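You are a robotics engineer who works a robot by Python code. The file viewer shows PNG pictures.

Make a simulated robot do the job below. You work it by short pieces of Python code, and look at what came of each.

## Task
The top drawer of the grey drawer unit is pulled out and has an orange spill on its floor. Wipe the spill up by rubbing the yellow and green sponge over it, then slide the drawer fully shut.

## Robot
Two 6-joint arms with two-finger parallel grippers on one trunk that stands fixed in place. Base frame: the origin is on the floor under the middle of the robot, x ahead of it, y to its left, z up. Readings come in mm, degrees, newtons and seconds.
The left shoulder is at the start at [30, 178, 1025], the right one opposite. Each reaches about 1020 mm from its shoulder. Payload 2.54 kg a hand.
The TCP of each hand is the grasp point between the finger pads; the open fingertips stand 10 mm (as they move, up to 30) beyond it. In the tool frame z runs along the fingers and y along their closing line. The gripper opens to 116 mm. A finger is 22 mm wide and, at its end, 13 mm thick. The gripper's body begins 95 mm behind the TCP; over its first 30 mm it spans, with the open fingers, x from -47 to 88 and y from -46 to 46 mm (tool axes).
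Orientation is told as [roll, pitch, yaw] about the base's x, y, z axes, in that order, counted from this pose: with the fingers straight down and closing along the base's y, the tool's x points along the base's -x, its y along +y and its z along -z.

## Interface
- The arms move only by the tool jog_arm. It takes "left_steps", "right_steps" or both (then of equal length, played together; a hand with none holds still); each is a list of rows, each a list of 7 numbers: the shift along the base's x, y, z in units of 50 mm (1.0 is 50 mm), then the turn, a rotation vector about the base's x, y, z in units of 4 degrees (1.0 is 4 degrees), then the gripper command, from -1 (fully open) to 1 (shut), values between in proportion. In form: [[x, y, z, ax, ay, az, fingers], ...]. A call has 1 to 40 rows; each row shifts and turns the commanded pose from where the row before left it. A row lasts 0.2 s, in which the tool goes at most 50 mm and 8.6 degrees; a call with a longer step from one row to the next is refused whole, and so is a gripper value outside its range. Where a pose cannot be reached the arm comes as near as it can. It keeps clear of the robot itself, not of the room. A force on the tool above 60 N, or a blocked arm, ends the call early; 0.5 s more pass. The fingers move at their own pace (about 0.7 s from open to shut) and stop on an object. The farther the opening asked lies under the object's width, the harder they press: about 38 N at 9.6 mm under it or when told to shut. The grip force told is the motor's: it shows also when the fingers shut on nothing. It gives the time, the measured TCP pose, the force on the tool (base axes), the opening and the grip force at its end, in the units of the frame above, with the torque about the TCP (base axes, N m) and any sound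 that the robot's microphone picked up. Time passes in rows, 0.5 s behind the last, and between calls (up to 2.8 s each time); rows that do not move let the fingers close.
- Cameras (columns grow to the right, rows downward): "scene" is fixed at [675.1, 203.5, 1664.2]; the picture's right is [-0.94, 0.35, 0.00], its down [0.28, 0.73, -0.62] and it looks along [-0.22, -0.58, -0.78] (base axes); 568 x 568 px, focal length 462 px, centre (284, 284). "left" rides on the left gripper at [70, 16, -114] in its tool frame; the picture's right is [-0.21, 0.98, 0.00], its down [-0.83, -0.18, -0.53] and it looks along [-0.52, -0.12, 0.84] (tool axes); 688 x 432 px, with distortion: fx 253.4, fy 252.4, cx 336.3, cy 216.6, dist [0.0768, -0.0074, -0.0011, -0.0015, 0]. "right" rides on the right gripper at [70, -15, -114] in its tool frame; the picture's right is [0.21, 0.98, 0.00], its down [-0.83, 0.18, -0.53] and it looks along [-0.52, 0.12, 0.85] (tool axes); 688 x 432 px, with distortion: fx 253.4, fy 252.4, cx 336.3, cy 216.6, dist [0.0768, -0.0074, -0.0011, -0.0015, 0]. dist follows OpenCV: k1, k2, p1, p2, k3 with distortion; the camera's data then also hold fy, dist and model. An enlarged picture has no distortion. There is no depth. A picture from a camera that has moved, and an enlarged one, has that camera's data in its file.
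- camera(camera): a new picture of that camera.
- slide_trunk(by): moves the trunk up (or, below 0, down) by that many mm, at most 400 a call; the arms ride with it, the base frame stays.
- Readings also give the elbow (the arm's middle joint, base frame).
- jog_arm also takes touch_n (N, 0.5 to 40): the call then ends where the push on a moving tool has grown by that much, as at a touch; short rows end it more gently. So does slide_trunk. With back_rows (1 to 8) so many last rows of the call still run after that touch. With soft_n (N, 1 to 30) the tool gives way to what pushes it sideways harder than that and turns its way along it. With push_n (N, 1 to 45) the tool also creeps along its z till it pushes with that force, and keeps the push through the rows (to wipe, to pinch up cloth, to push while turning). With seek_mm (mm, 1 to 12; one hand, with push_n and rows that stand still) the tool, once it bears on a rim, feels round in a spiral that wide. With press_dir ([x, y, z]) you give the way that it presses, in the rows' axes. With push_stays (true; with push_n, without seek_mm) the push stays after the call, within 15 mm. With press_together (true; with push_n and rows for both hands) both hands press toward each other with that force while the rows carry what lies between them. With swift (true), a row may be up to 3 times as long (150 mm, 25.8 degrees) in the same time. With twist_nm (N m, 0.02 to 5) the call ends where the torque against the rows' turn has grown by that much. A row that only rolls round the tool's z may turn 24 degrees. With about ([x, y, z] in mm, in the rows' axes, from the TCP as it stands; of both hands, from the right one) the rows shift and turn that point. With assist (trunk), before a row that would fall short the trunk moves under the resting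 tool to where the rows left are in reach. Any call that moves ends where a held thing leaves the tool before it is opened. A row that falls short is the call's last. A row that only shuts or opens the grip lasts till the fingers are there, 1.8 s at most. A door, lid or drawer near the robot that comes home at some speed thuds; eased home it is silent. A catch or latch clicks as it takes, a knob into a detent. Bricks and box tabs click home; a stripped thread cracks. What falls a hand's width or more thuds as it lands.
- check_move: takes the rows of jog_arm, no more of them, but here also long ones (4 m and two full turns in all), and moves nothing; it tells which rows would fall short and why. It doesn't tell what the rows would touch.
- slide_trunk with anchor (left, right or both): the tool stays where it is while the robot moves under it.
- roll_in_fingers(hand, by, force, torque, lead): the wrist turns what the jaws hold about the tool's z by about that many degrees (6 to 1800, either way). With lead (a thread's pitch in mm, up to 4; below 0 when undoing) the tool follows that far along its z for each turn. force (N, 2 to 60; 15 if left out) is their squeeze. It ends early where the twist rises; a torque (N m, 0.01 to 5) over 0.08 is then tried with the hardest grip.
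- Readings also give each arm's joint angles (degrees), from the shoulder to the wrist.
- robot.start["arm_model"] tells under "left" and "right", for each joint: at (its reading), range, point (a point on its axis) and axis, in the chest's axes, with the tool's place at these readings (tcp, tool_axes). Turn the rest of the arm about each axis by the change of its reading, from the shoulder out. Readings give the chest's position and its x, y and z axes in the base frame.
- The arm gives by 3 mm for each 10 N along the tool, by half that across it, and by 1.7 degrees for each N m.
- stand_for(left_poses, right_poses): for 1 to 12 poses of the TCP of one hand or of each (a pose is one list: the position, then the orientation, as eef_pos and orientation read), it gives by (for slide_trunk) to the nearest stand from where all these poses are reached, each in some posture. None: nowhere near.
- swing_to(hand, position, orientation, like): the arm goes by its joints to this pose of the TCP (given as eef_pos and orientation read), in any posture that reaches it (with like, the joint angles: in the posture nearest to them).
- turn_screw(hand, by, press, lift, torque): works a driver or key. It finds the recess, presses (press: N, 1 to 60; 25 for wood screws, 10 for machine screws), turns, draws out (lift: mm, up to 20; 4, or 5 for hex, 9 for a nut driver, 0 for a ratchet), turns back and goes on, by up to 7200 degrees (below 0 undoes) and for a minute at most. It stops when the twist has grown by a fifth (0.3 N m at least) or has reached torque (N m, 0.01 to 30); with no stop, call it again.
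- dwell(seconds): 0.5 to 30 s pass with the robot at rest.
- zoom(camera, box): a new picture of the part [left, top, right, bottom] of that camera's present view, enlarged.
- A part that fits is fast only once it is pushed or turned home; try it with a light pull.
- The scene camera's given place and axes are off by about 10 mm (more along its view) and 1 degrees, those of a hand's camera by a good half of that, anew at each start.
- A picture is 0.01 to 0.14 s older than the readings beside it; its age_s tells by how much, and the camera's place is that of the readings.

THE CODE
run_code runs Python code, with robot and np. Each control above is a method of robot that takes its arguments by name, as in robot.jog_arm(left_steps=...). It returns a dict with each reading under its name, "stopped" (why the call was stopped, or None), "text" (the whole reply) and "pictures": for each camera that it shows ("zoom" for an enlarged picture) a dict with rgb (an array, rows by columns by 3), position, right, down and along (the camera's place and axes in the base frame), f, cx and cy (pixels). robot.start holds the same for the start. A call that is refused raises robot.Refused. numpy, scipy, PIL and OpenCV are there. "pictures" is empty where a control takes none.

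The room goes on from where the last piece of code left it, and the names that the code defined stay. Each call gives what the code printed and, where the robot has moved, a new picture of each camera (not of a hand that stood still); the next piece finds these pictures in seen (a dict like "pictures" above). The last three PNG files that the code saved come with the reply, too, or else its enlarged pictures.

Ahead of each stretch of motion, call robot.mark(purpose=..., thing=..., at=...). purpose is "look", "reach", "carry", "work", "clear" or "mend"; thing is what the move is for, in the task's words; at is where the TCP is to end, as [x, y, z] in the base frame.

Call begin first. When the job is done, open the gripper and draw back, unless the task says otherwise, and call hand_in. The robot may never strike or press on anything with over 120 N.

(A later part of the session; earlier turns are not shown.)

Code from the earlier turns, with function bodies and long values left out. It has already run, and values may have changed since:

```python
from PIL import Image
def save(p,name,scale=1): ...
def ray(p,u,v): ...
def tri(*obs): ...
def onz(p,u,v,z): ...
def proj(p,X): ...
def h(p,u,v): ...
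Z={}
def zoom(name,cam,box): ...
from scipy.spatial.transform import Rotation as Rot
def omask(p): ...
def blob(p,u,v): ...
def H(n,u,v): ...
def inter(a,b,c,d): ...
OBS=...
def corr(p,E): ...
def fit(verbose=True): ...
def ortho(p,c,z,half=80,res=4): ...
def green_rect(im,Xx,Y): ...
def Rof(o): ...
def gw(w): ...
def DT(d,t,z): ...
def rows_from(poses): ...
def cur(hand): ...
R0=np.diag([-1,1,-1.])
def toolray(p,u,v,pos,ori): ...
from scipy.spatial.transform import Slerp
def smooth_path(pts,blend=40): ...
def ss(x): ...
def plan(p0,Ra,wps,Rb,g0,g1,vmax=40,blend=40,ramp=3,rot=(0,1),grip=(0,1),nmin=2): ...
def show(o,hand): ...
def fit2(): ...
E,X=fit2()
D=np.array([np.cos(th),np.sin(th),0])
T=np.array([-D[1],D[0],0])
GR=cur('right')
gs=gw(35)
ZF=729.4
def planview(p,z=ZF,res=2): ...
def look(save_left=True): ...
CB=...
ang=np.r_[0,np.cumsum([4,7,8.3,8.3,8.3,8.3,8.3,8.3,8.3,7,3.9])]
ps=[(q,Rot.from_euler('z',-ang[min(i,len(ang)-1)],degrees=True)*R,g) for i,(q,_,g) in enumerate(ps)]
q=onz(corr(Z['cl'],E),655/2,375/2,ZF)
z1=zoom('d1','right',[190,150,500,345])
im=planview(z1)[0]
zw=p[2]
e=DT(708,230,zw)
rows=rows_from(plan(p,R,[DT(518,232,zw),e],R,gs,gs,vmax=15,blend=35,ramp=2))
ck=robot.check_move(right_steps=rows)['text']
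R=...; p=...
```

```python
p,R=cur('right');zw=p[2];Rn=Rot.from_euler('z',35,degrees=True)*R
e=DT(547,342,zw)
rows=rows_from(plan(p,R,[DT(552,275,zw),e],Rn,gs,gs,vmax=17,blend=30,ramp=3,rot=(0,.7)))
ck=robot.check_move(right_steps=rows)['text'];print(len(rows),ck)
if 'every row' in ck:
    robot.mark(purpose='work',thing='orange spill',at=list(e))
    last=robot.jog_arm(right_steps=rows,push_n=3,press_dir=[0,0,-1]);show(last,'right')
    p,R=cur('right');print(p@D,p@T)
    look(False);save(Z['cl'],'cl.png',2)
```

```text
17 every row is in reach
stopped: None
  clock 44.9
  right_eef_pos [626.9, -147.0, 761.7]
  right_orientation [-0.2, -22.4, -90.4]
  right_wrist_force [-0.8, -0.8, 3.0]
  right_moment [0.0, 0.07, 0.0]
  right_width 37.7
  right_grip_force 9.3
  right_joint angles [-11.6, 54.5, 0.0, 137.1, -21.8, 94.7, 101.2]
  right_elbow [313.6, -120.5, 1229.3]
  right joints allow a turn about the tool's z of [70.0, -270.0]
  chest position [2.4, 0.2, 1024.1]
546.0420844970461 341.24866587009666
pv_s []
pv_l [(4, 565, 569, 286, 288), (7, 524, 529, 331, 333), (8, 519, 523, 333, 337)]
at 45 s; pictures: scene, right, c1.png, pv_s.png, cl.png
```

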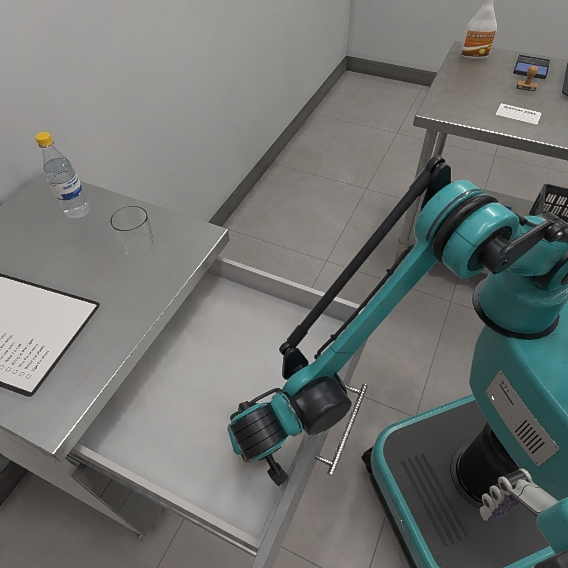

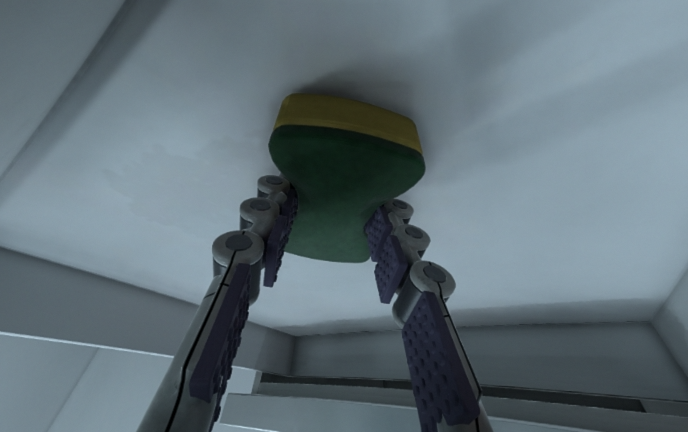

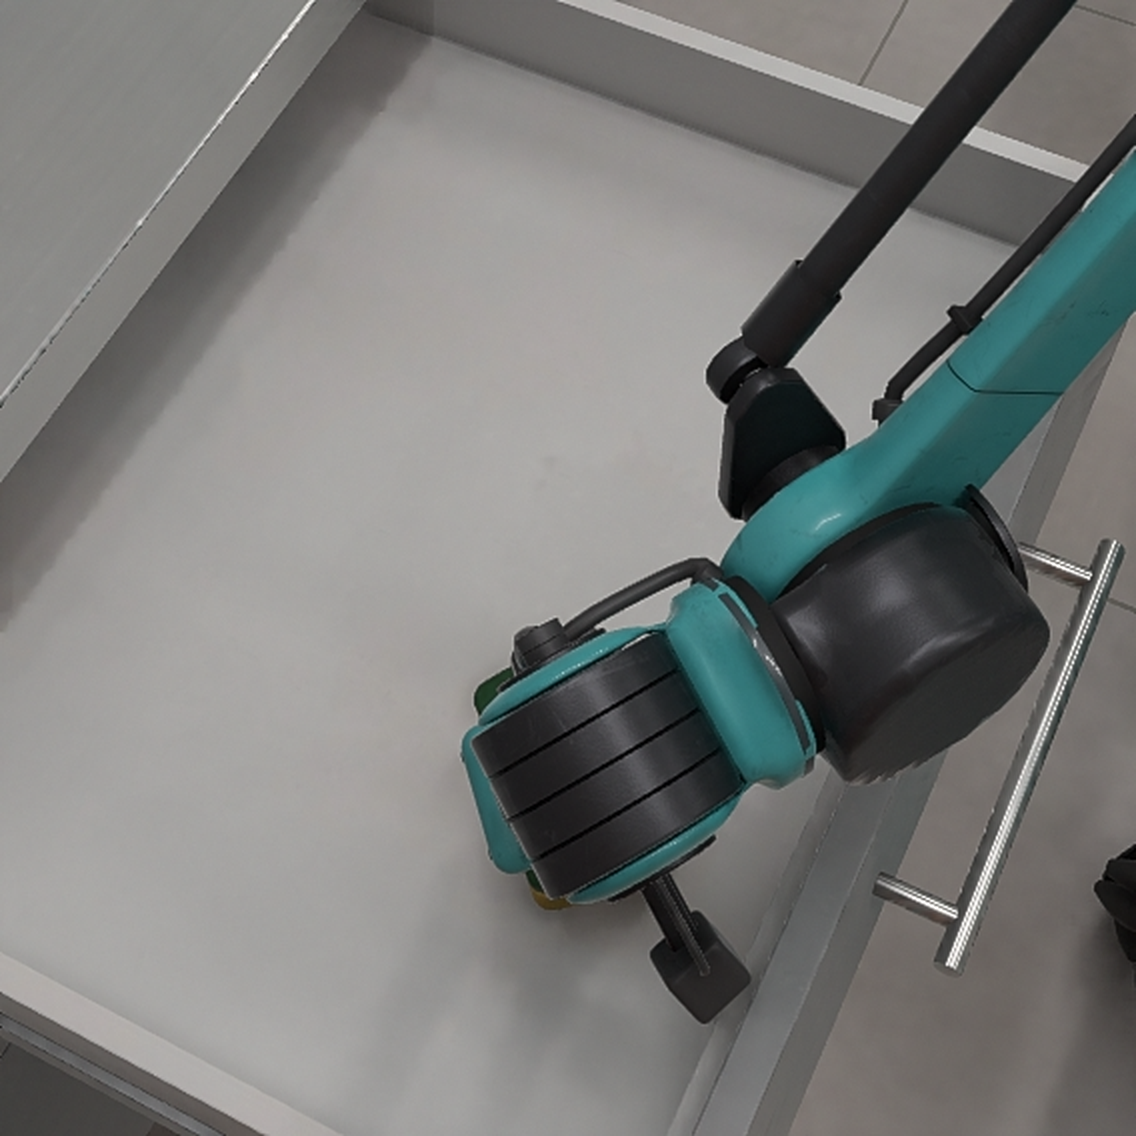

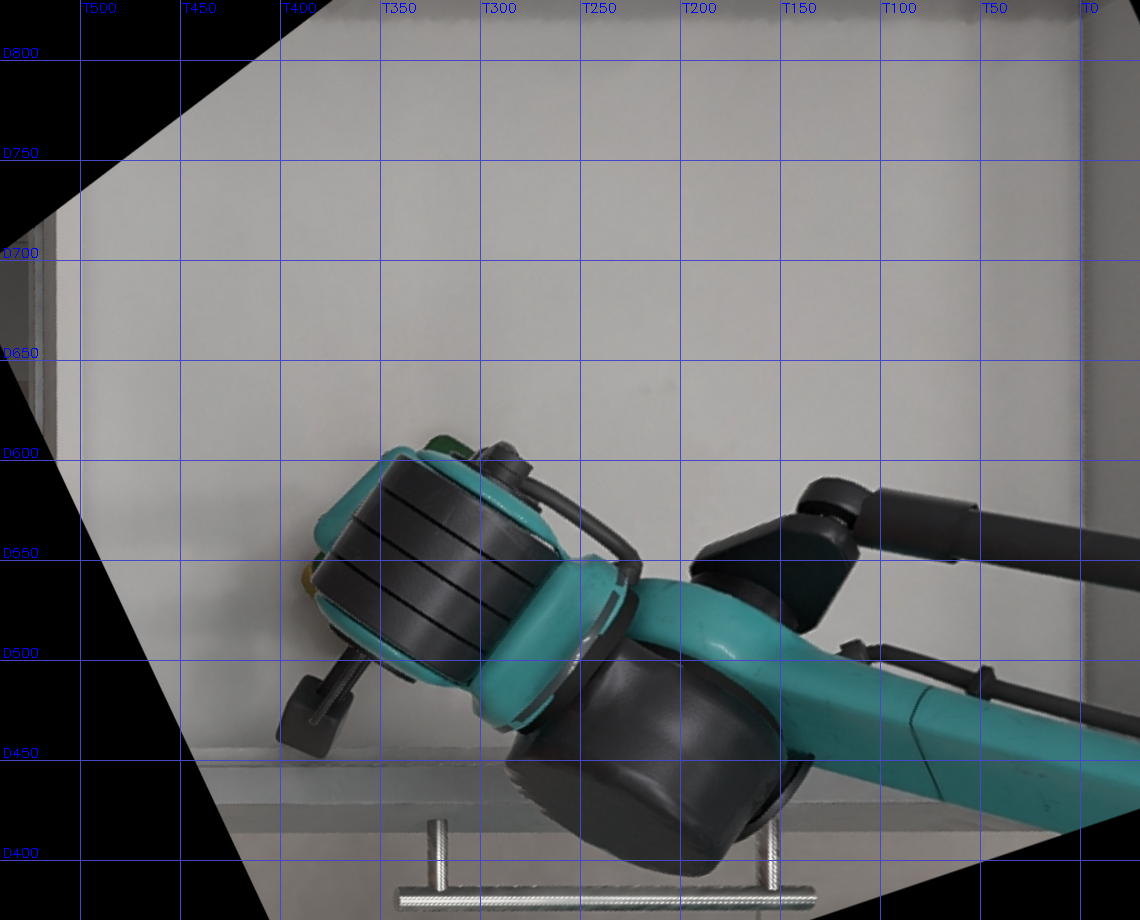

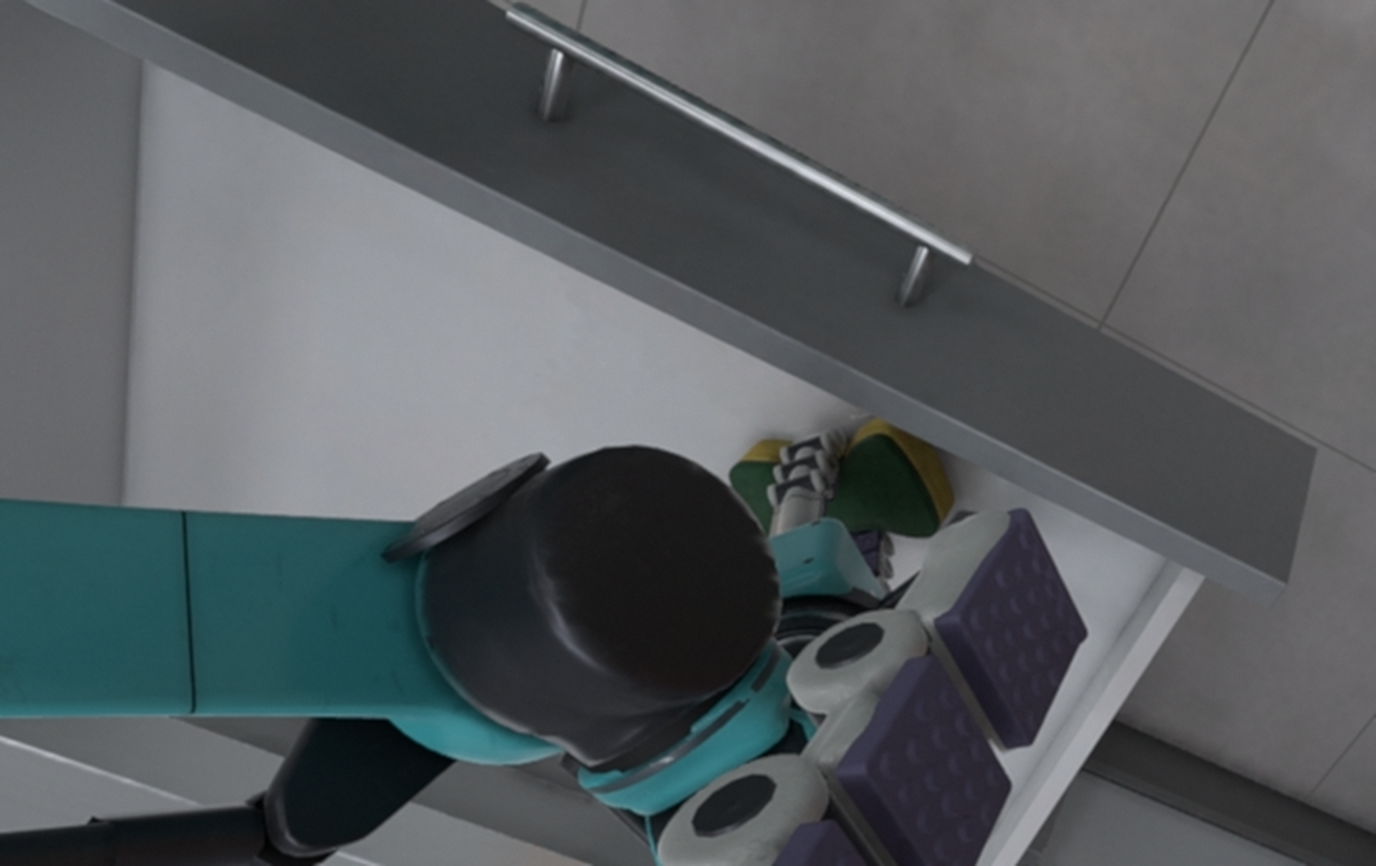

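```python
p,R=cur('right');Rb=Rof([0,-22.2,-47.5])
PL=GR[0]-6*D;PL[2]=918
rows=rows_from(plan(p,R,[DT(560,335,850),DT(720,290,955),PL+[0,0,37]-6*D,PL],Rb,gs,gs,vmax=36,blend=[45,70,25],ramp=3,rot=(.1,.85)))
ck=robot.check_move(right_steps=rows)['text'];print(len(rows),ck)
if 'every row' in ck:
    robot.mark(purpose='carry',thing='yellow and green sponge',at=[PL[0],PL[1],905])
    last=robot.jog_arm(right_steps=rows);show(last,'right')
    p,R=cur('right');print(p@D,p@T,PL)
    zoom('e1','scene',[70,250,385,565]);zoom('e2','scene',[185,335,325,475]);zoom('e3','left',[20,100,290,320])
```

```text
17 every row is in reach
stopped: None
  clock 48.9
  right_eef_pos [801.3, -450.5, 917.4]
  right_orientation [0.3, -22.0, -47.8]
  right_wrist_force [-0.7, -0.1, -0.2]
  right_moment [-0.01, 0.02, 0.03]
  right_width 37.7
  right_grip_force 8.4
  right_joint angles [16.2, 61.5, 0.0, 98.2, -11.7, 71.0, 33.5]
  right_elbow [329.4, -266.0, 1193.4]
  right joints allow a turn about the tool's z of [140.0, -200.0]
  chest position [3.7, 0.3, 1025.2]
884.2850092535311 251.14131959811488 [ 798.87219474 -450.44257558  918.        ]
at 49 s; pictures: scene, right, e1.png, e2.png, e3.png
```

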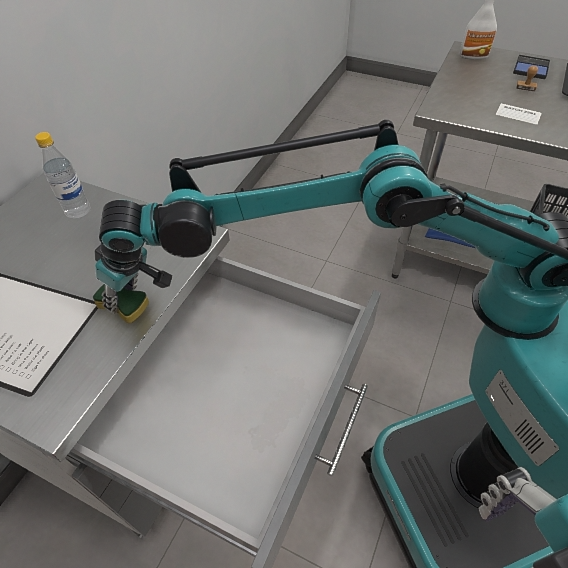

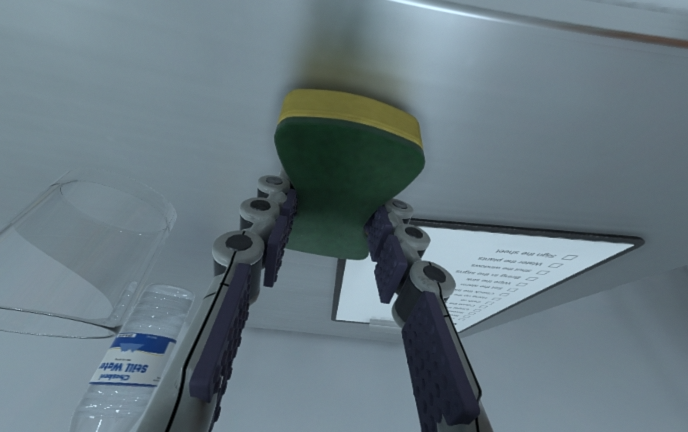

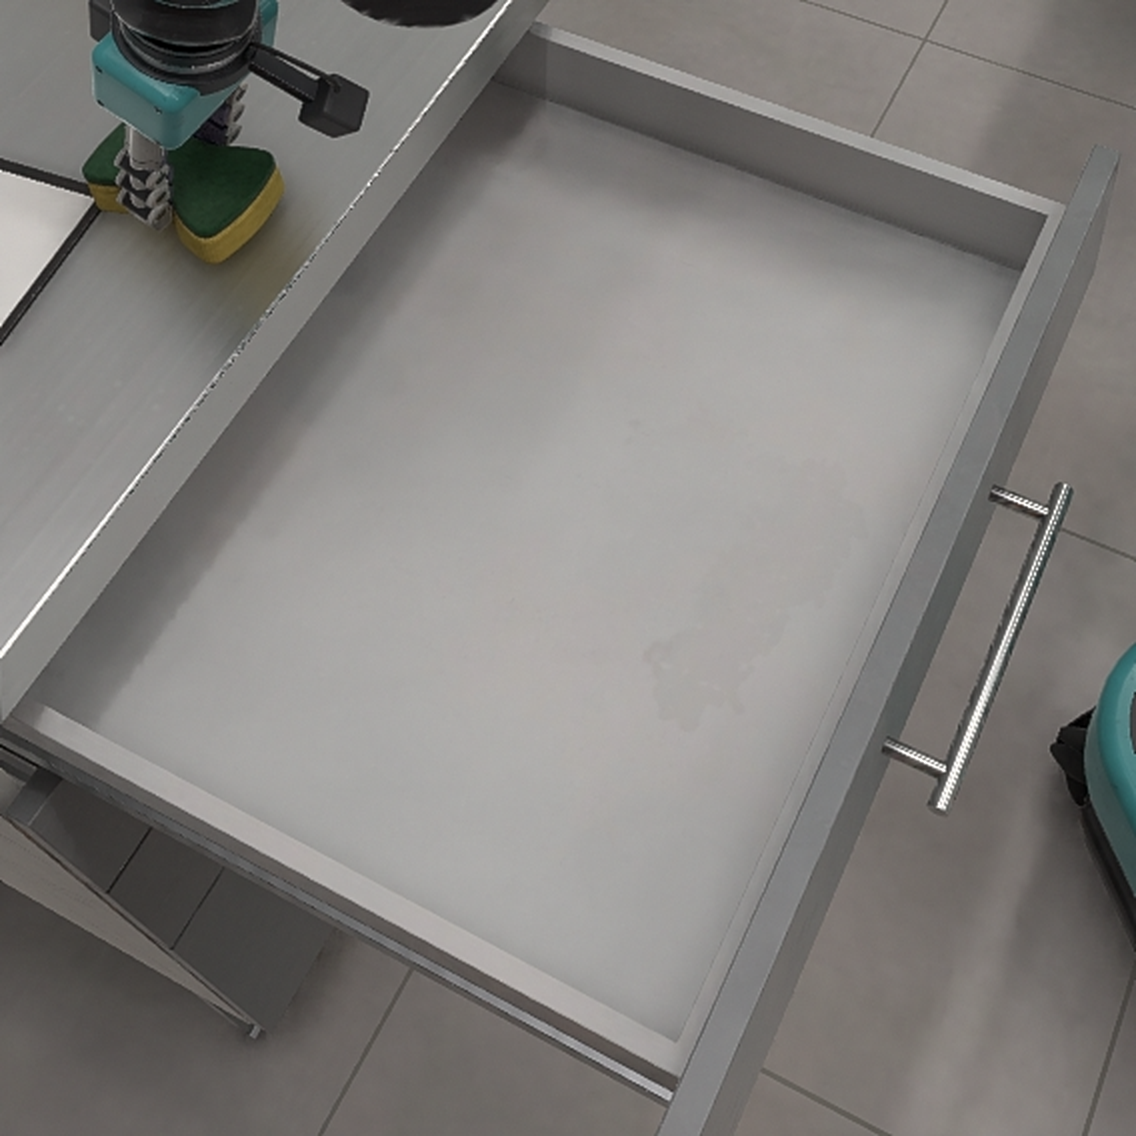

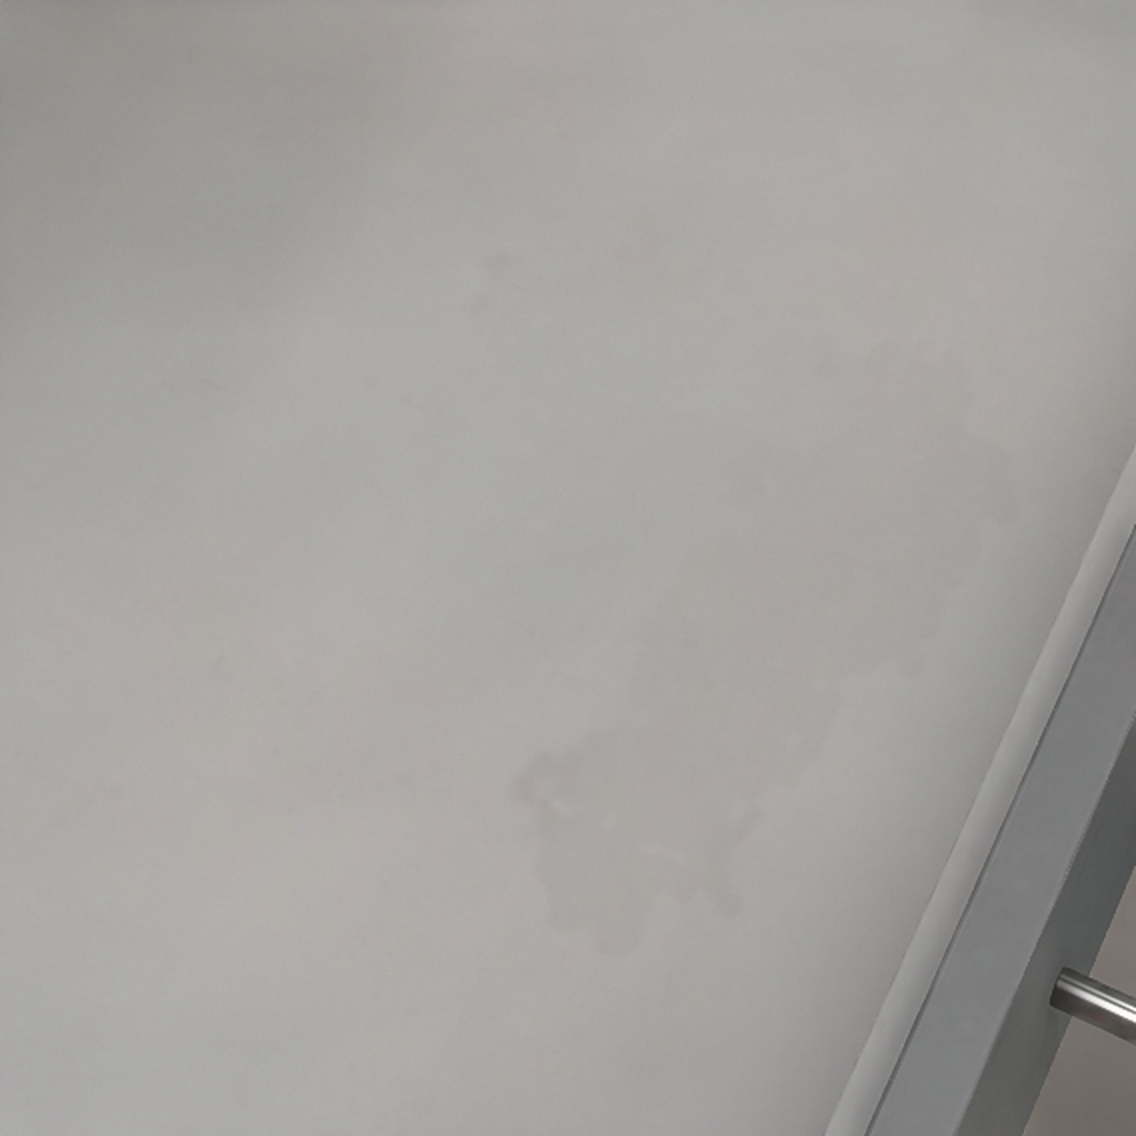

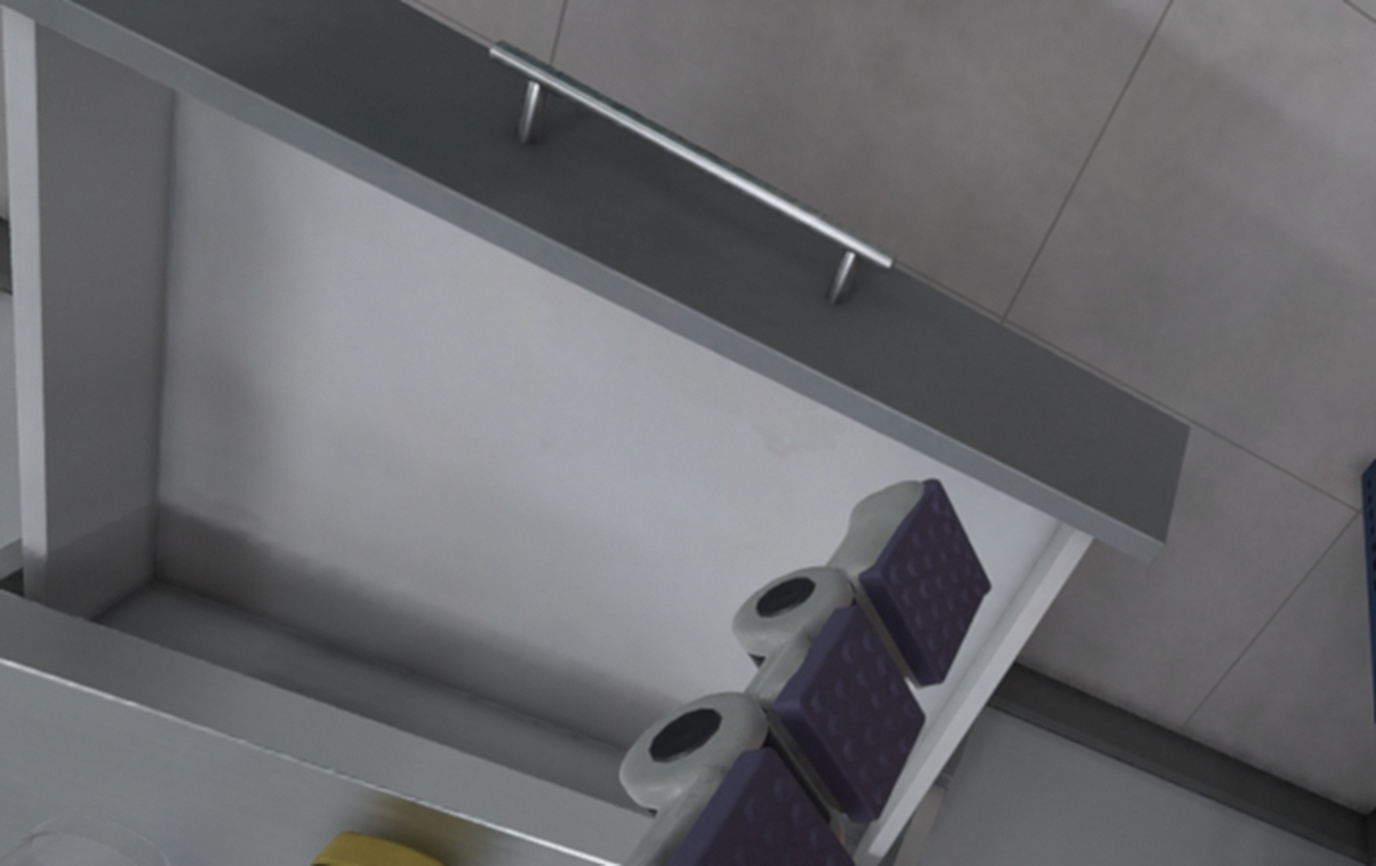

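```python
p,R=cur('right');e=p-3*D;e[2]=905
rows=rows_from(plan(p,R,[e],R,gs,gs,vmax=5,ramp=1))
robot.mark(purpose='carry',thing='yellow and green sponge',at=list(e))
last=robot.jog_arm(right_steps=rows,touch_n=2.5);show(last,'right')
rows=[[0,0,0,0,0,0,gw(w)] for w in (55,72,86)]
robot.mark(purpose='clear',thing='yellow and green sponge',at=list(e))
last=robot.jog_arm(right_steps=rows);show(last,'right')
def onT(p,u,v,t):
    o,d=ray(p,u,v);q=o+d*(t-o@T)/(d@T);return round(q@D,1),round(q[2],1)
s1=corr(Z['s1'],E)
print('lower drawer front outer/inner',onT(*h(s1,441,790),549.6),onT(*h(s1,408,772),549.6))
p,R=cur('right')
for tilt in (10,14,18):
    Rp=Rof([0,-tilt,-45.2])
    print(tilt,robot.check_move(right_steps=rows_from([(p,R,0),(DT(850,250,950),R,0),(DT(400,253,900),Rp,0),(DT(340,253,850),Rp,0),(DT(340,253,775),Rp,0),(DT(500,253,775),Rp,0),(DT(780,253,775),Rp,0)]))['text'])
zoom('b2','scene',[75,260,170,355])
```

```text
stopped: stopped in row 4 (right hand): the force on the tool changed by as much as was asked; the commanded pose now lies on the row's line, as far along as the tool got
  clock 50.5
  right_eef_pos [799.5, -449.2, 905.6]
  right_orientation [0.3, -22.0, -47.8]
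  right_wrist_force [0.1, -1.3, 0.6]
  right_moment [0.0, -0.04, 0.01]
  right_width 37.7
  right_grip_force 9.2
  right_joint angles [16.1, 61.4, 0.0, 100.2, -11.7, 71.1, 33.6]
  right_elbow [328.8, -265.8, 1191.6]
  right joints allow a turn about the tool's z of [140.0, -200.0]
  chest position [3.7, 0.3, 1025.2]
stopped: None
  clock 52.6
  right_eef_pos [798.2, -448.6, 907.5]
  right_orientation [0.3, -21.7, -47.2]
  right_wrist_force [0.2, -0.7, -0.4]
  right_mean force [0.15, -0.1, 0.05]
  right_moment [-0.02, 0.03, 0.01]
  right_width 85.3
  right_grip_force 0.1
  right_joint angles [16.2, 61.4, 0.0, 100.1, -11.5, 71.2, 33.0]
  right_elbow [326.6, -263.2, 1194.3]
  right joints allow a turn about the tool's z of [140.0, -200.0]
  chest position [3.7, 0.3, 1025.2]
lower drawer front outer/inner (np.float64(851.5), np.float64(664.6)) (np.float64(868.2), np.float64(661.9))
10 every row is in reach
14 every row is in reach
18 every row is in reach
at 53 s; pictures: scene, right, b2.png
```

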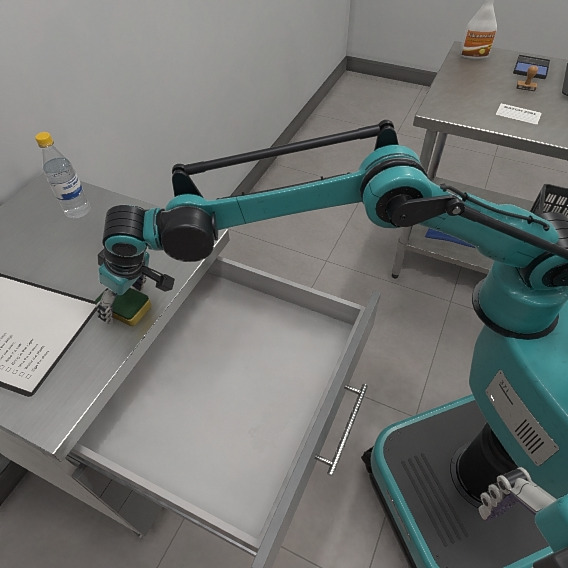

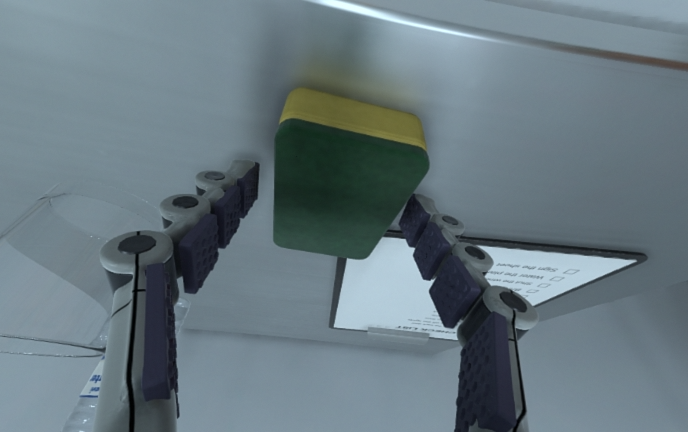

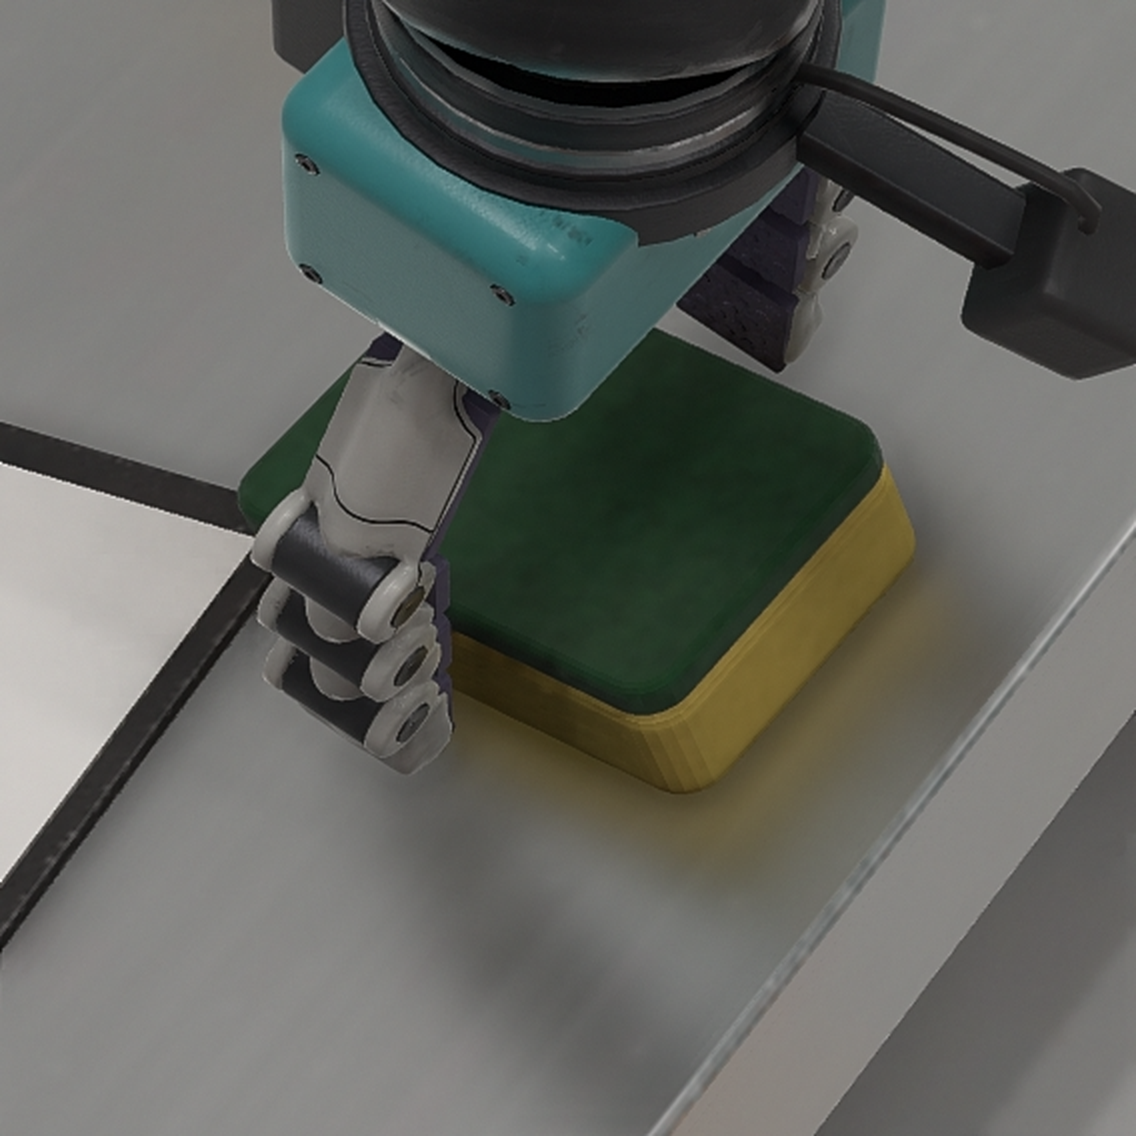

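```python
p,R=cur('right');Rp=Rof([0,-15,-45.2]);gp=gw(22)
e=DT(342,253,765)
ps=plan(p,R,[p+[0,0,65]-18*D,DT(338,253,912),e],Rp,gw(86),gp,vmax=44,blend=[28,70],ramp=3,rot=(.15,.7),grip=(.25,.6))
print([(round(q@D),round(q[2])) for q,_,_ in ps])
rows=rows_from(ps);ck=robot.check_move(right_steps=rows)['text'];print(len(rows),ck)
if 'every row' in ck:
    robot.mark(purpose='reach',thing='handle of the top drawer',at=list(e))
    last=robot.jog_arm(right_steps=rows);show(last,'right')
    p,R=cur('right');print(p@D,p@T)
    zoom('e3','left',[20,20,290,220])
```

```text
[(881, 908), (878, 918), (872, 938), (858, 965), (817, 967), (776, 962), (734, 958), (693, 953), (651, 948), (610, 943), (568, 939), (527, 934), (485, 929), (444, 924), (402, 919), (364, 904), (342, 869), (340, 828), (341, 796), (342, 775), (342, 765)]
20 every row is in reach
stopped: None
  clock 57.8
  right_eef_pos [421.2, -65.4, 765.2]
  right_orientation [-0.4, -15.4, -45.4]
  right_wrist_force [-0.7, 0.3, 0.5]
  right_moment [0.0, -0.02, -0.01]
  right_width 21.8
  right_grip_force 0.1
  right_joint angles [-24.8, 33.9, 0.0, 165.4, -14.7, 85.0, 70.9]
  right_elbow [212.5, -97.8, 1318.0]
  right joints allow a turn about the tool's z of [100.0, -240.0]
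  chest position [1.8, -0.5, 1024.3]
343.1978554061545 252.78811689756358
at 58 s; pictures: scene, right, e3.png
```

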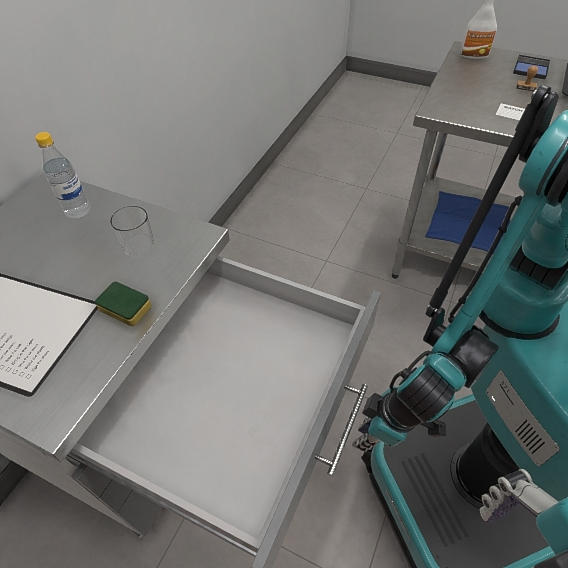

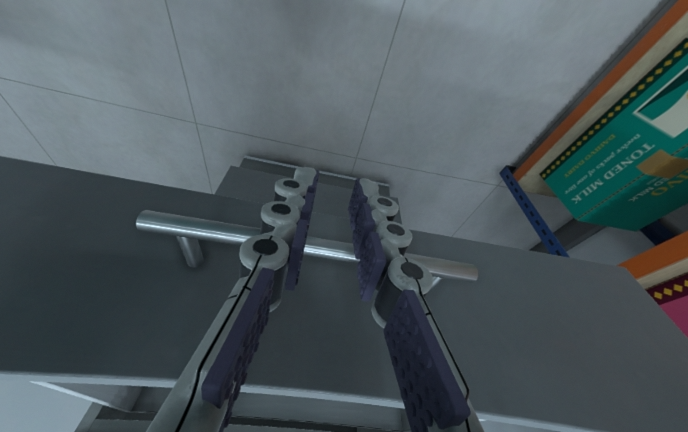

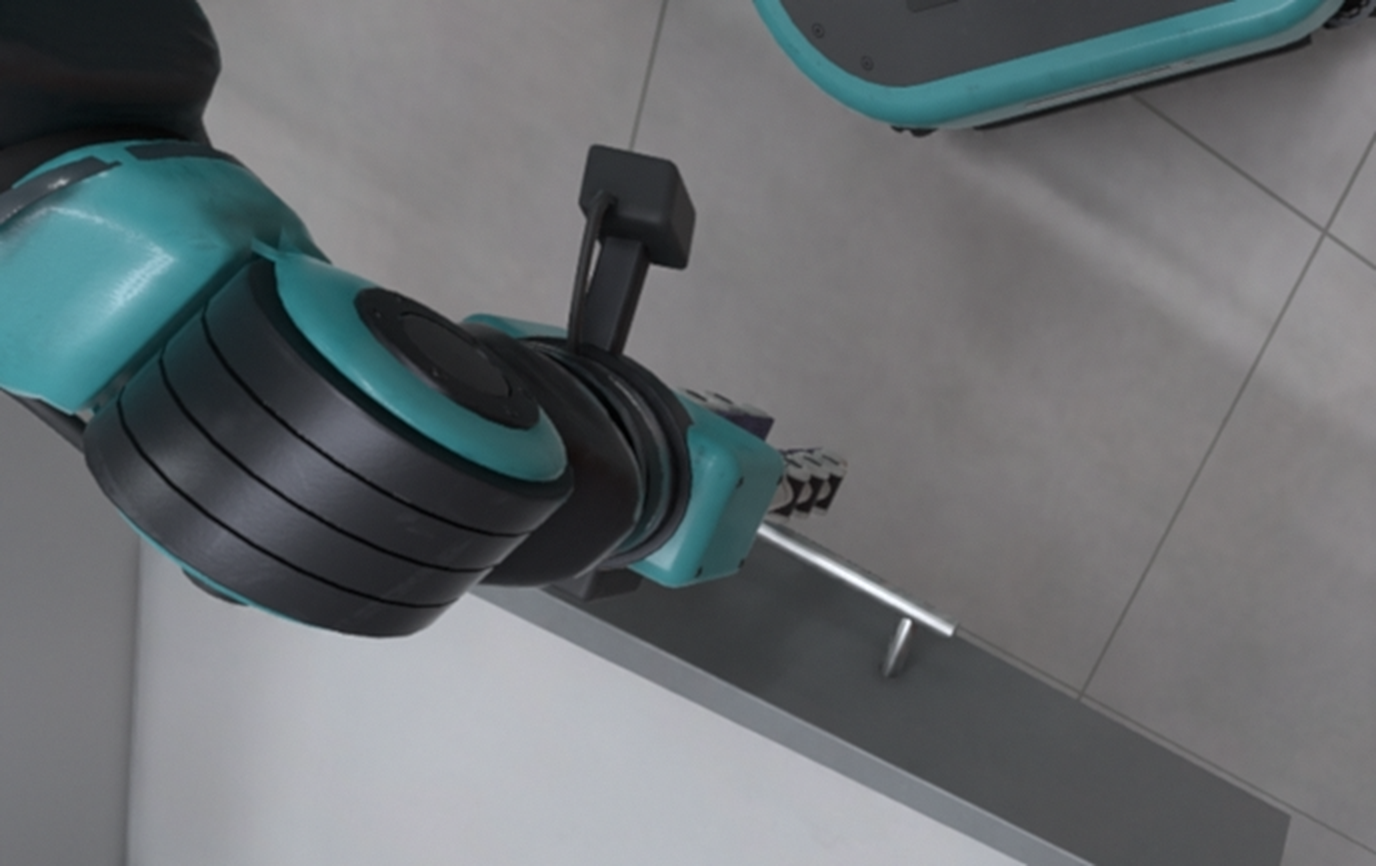

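```python
rD=seen['right'];rD['cam']='right'
for nm,uv in (('hM',(139,220)),('hP',(478,273))):
    q,er=tri((corr(rD,E),*uv),*[(corr(a,E),u,v) for a,u,v in OBS[nm]]);print(nm,round(q@D,1),round(q@T,1),q[2],er)
p,R=cur('right');off=np.array([-17,0,6.]);b0=p+R.as_matrix()@R0@off
st=np.array([6,7,7,9,13,17]+[21]*14+[18,15,12,9,6]);st=st*(772-b0@D)/st.sum();sd=np.r_[0,np.cumsum(st)]
Re=Rof([0,-36,-45.2]);sp=Slerp([0,1],Rot.concatenate([R,Re]));ps=[]
for a in sd:
    Ri=sp(float(ss((a/sd[-1]-.15)/.75)));ps.append((b0+a*D-Ri.as_matrix()@R0@off,Ri,gp))
rows=rows_from(ps);ck=robot.check_move(right_steps=rows)['text'];print(b0@D,b0[2],len(rows),ck)
if 'every row' in ck:
    robot.mark(purpose='work',thing='top drawer',at=list(ps[-1][0]))
    last=robot.jog_arm(right_steps=rows);show(last,'right')
    p,R=cur('right');b=p+R.as_matrix()@R0@off;print(p@D,p@T,'bar',b@D,b[2],'force along D',np.array(last['right_wrist_force'])@D)
    zoom('e1','scene',[20,230,280,490]);zoom('e3','left',[0,200,260,380])
```

```text
hM 378.1 152.7 762.9 [2.1, 1.1, 1.1]
hP 378.1 352.3 762.2 [2.7, 1.8, 1.2]
361.18051938158584 763.9300225378207 25 every row is in reach
stopped: None
  clock 63.1
  right_eef_pos [710.5, -357.9, 756.8]
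  right_orientation [0.1, -35.6, -45.0]
  right_wrist_force [-1.1, 3.8, -5.7]
  right_moment [0.04, 0.08, 0.0]
  right_width 21.8
  right_grip_force 0.1
  right_joint angles [7.8, 55.6, 0.0, 144.4, -23.3, 62.2, 43.0]
  right_elbow [318.5, -216.9, 1226.5]
  right joints allow a turn about the tool's z of [130.0, -210.0]
  chest position [2.1, -0.2, 1023.9]
754.5979727855548 251.9614245632277 bar 771.9132761789388 761.8174933569295 force along D -3.471466429798734
at 63 s; pictures: scene, right, e1.png, e3.png
```

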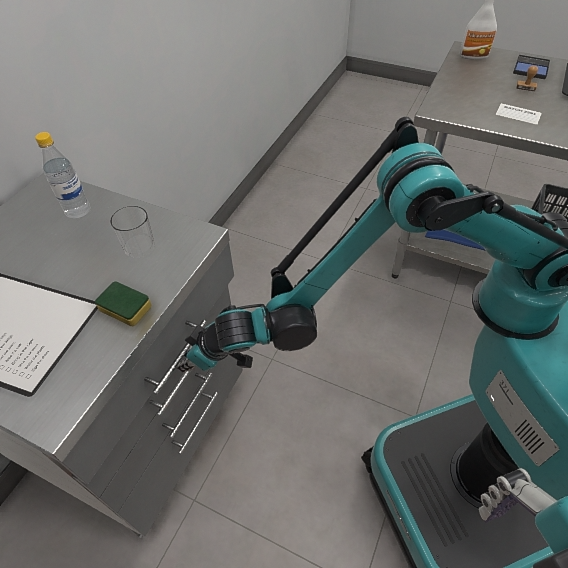

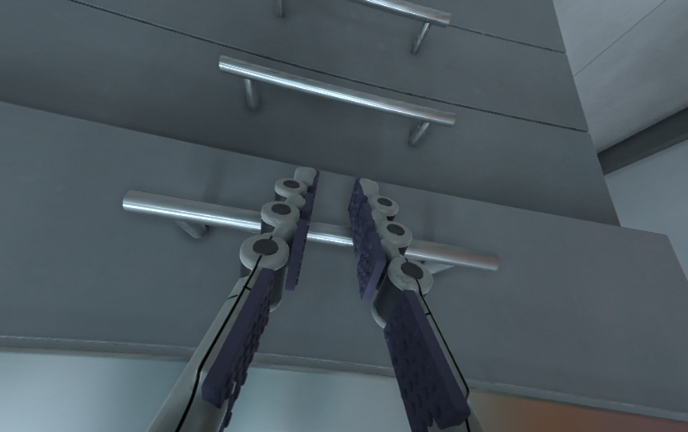

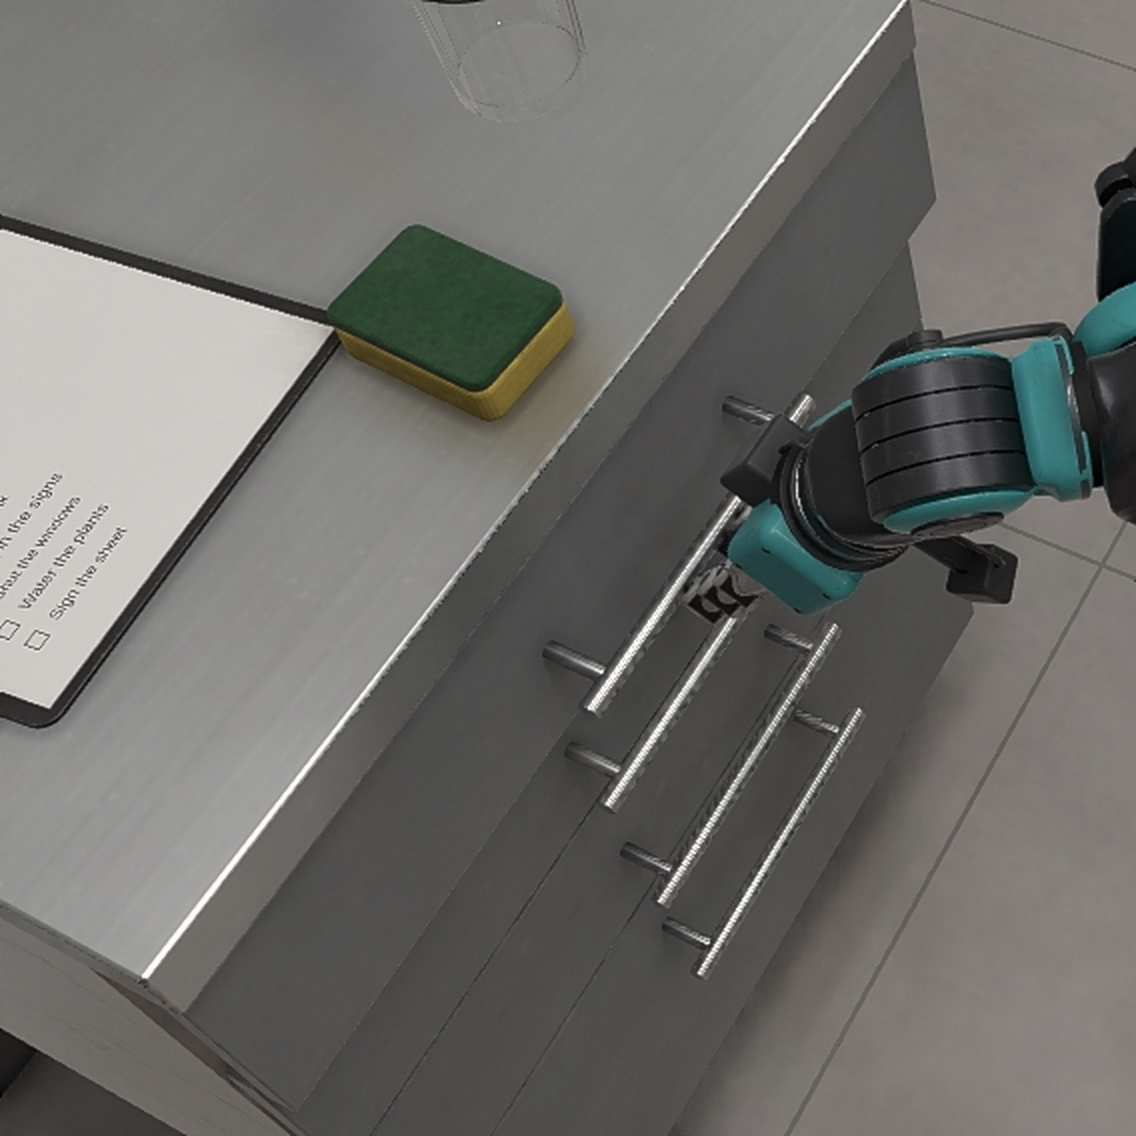

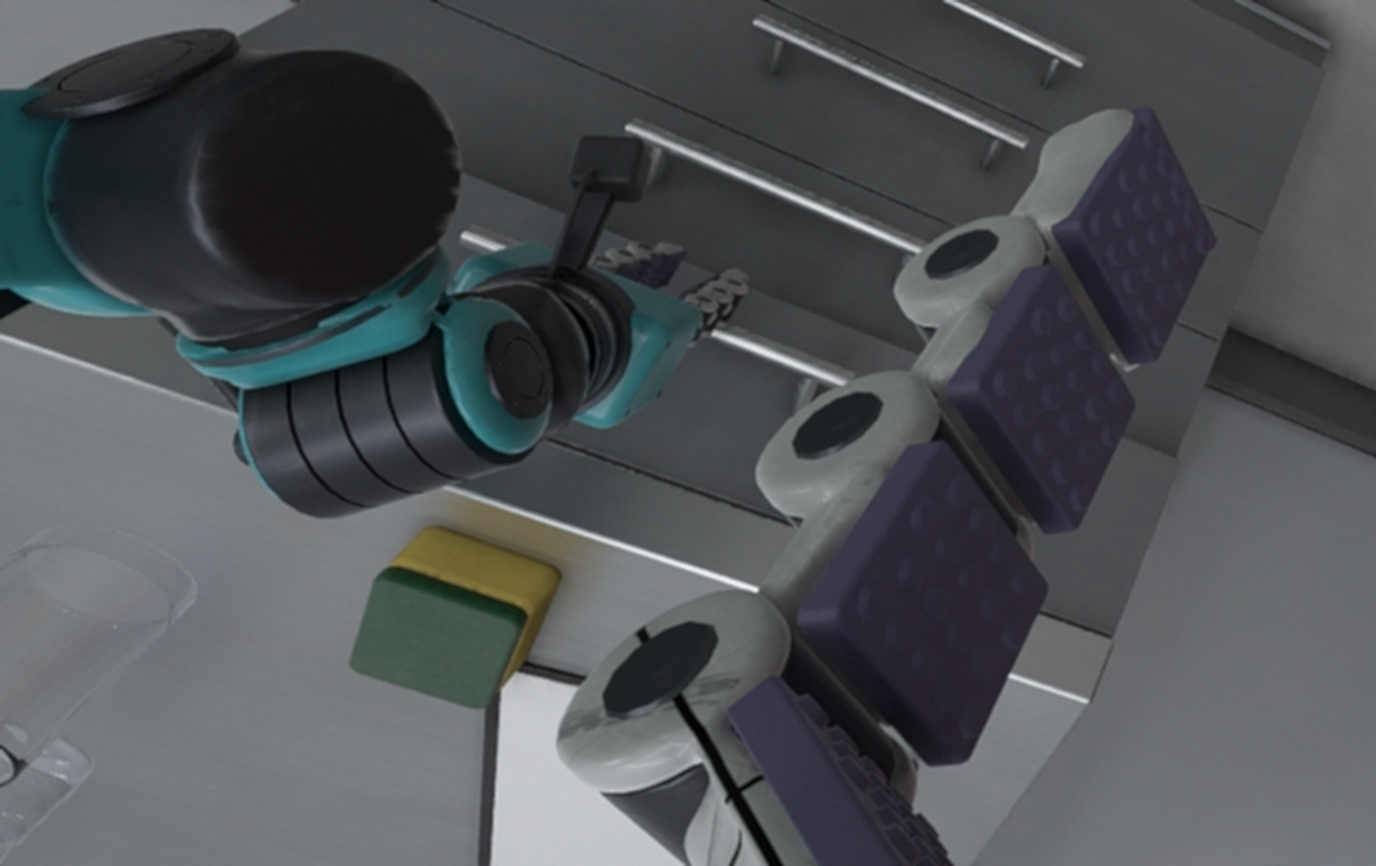

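```python
rD=seen['right'];rD['cam']='right';e1=corr(Z['e1'],E);HD={}
for nm,a,b in (('top+',(498,264),(592,711)),('top-',(125,200),(808,398)),('2nd+',(455,119),(607,808))):
    q,er=tri((corr(rD,E),*a),h(e1,*b));HD[nm]=q@D;print(nm,round(q@D,1),round(q@T,1),q[2],er)
rest=HD['2nd+']-HD['top+'];print('rest',rest)
p,R=cur('right')
if 10<rest<48:
    n=int(round((rest-6)/4));st=[(rest-6)/n]*n+[2.5,2,2,1.5,1.5,1.5,1.5,1.5]
    rows=[[*(a*D/50),0,0,0,gp] for a in st]
    robot.mark(purpose='work',thing='top drawer',at=list(p+rest*D))
    last=robot.jog_arm(right_steps=rows,touch_n=12);print(last['text'])
    p,R=cur('right');b=p+R.as_matrix()@R0@off;print(p@D,p@T,'bar',b@D,b[2],'force along D',np.array(last['right_wrist_force'])@D)
    zoom('e1','scene',[20,230,280,490]);zoom('e2','scene',[40,430,160,550]);zoom('e3','right',[420,90,688,290])
```

```text
top+ 768.2 353.0 763.0 [1.3, 1.3]
top- 771.9 151.2 759.8 [0.6, 0.6]
2nd+ 796.2 354.0 626.1 [1.0, 1.0]
rest 27.927338951104957
clock: 65.7
left_eef_pos: [450.1, 230.4, 1159.7]
left_orientation: [0.1, 0.1, 0.0]
left_wrist_force: [0.5, 0.3, -0.8]
left_moment: [-0.01, 0.05, -0.02]
left_width: 116.0
left_grip_force: 0.0
left_joint angles: [7.2, -0.9, 0.0, 85.2, -0.1, 89.9, -7.2]
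left_elbow: [27.0, 178.7, 1378.6]
right_eef_pos: [729.9, -376.4, 756.7]
right_orientation: [0.2, -35.6, -45.0]
right_wrist_force: [-1.0, 1.6, -0.4]
right_moment: [-0.03, -0.03, 0.02]
right_width: 21.8
right_grip_force: 0.0
right_joint angles: [9.3, 57.8, 0.0, 141.3, -22.6, 61.5, 41.6]
right_elbow: [326.0, -227.7, 1214.3]
right joints allow a turn about the tool's z of: [130.0, -210.0]
trunk travel left (down, up): [-73.0, 467.0]
chest position: [1.8, -0.2, 1024.0]
chest axes: [[1.0, -0.0001, -0.0029], [0.0001, 1.0, 0.0001], [0.0029, -0.0001, 1.0]]
heard: click
stopped in row 11 (right hand): the force on the tool changed by as much as was asked; the commanded pose now lies on the row's line, as far along as the tool got
781.3949350847741 252.69136396770972 bar 798.7101859651576 761.7175156485204 force along D -1.8399473884220283
at 66 s; pictures: scene, right, e1.png, e2.png, e3.png
```

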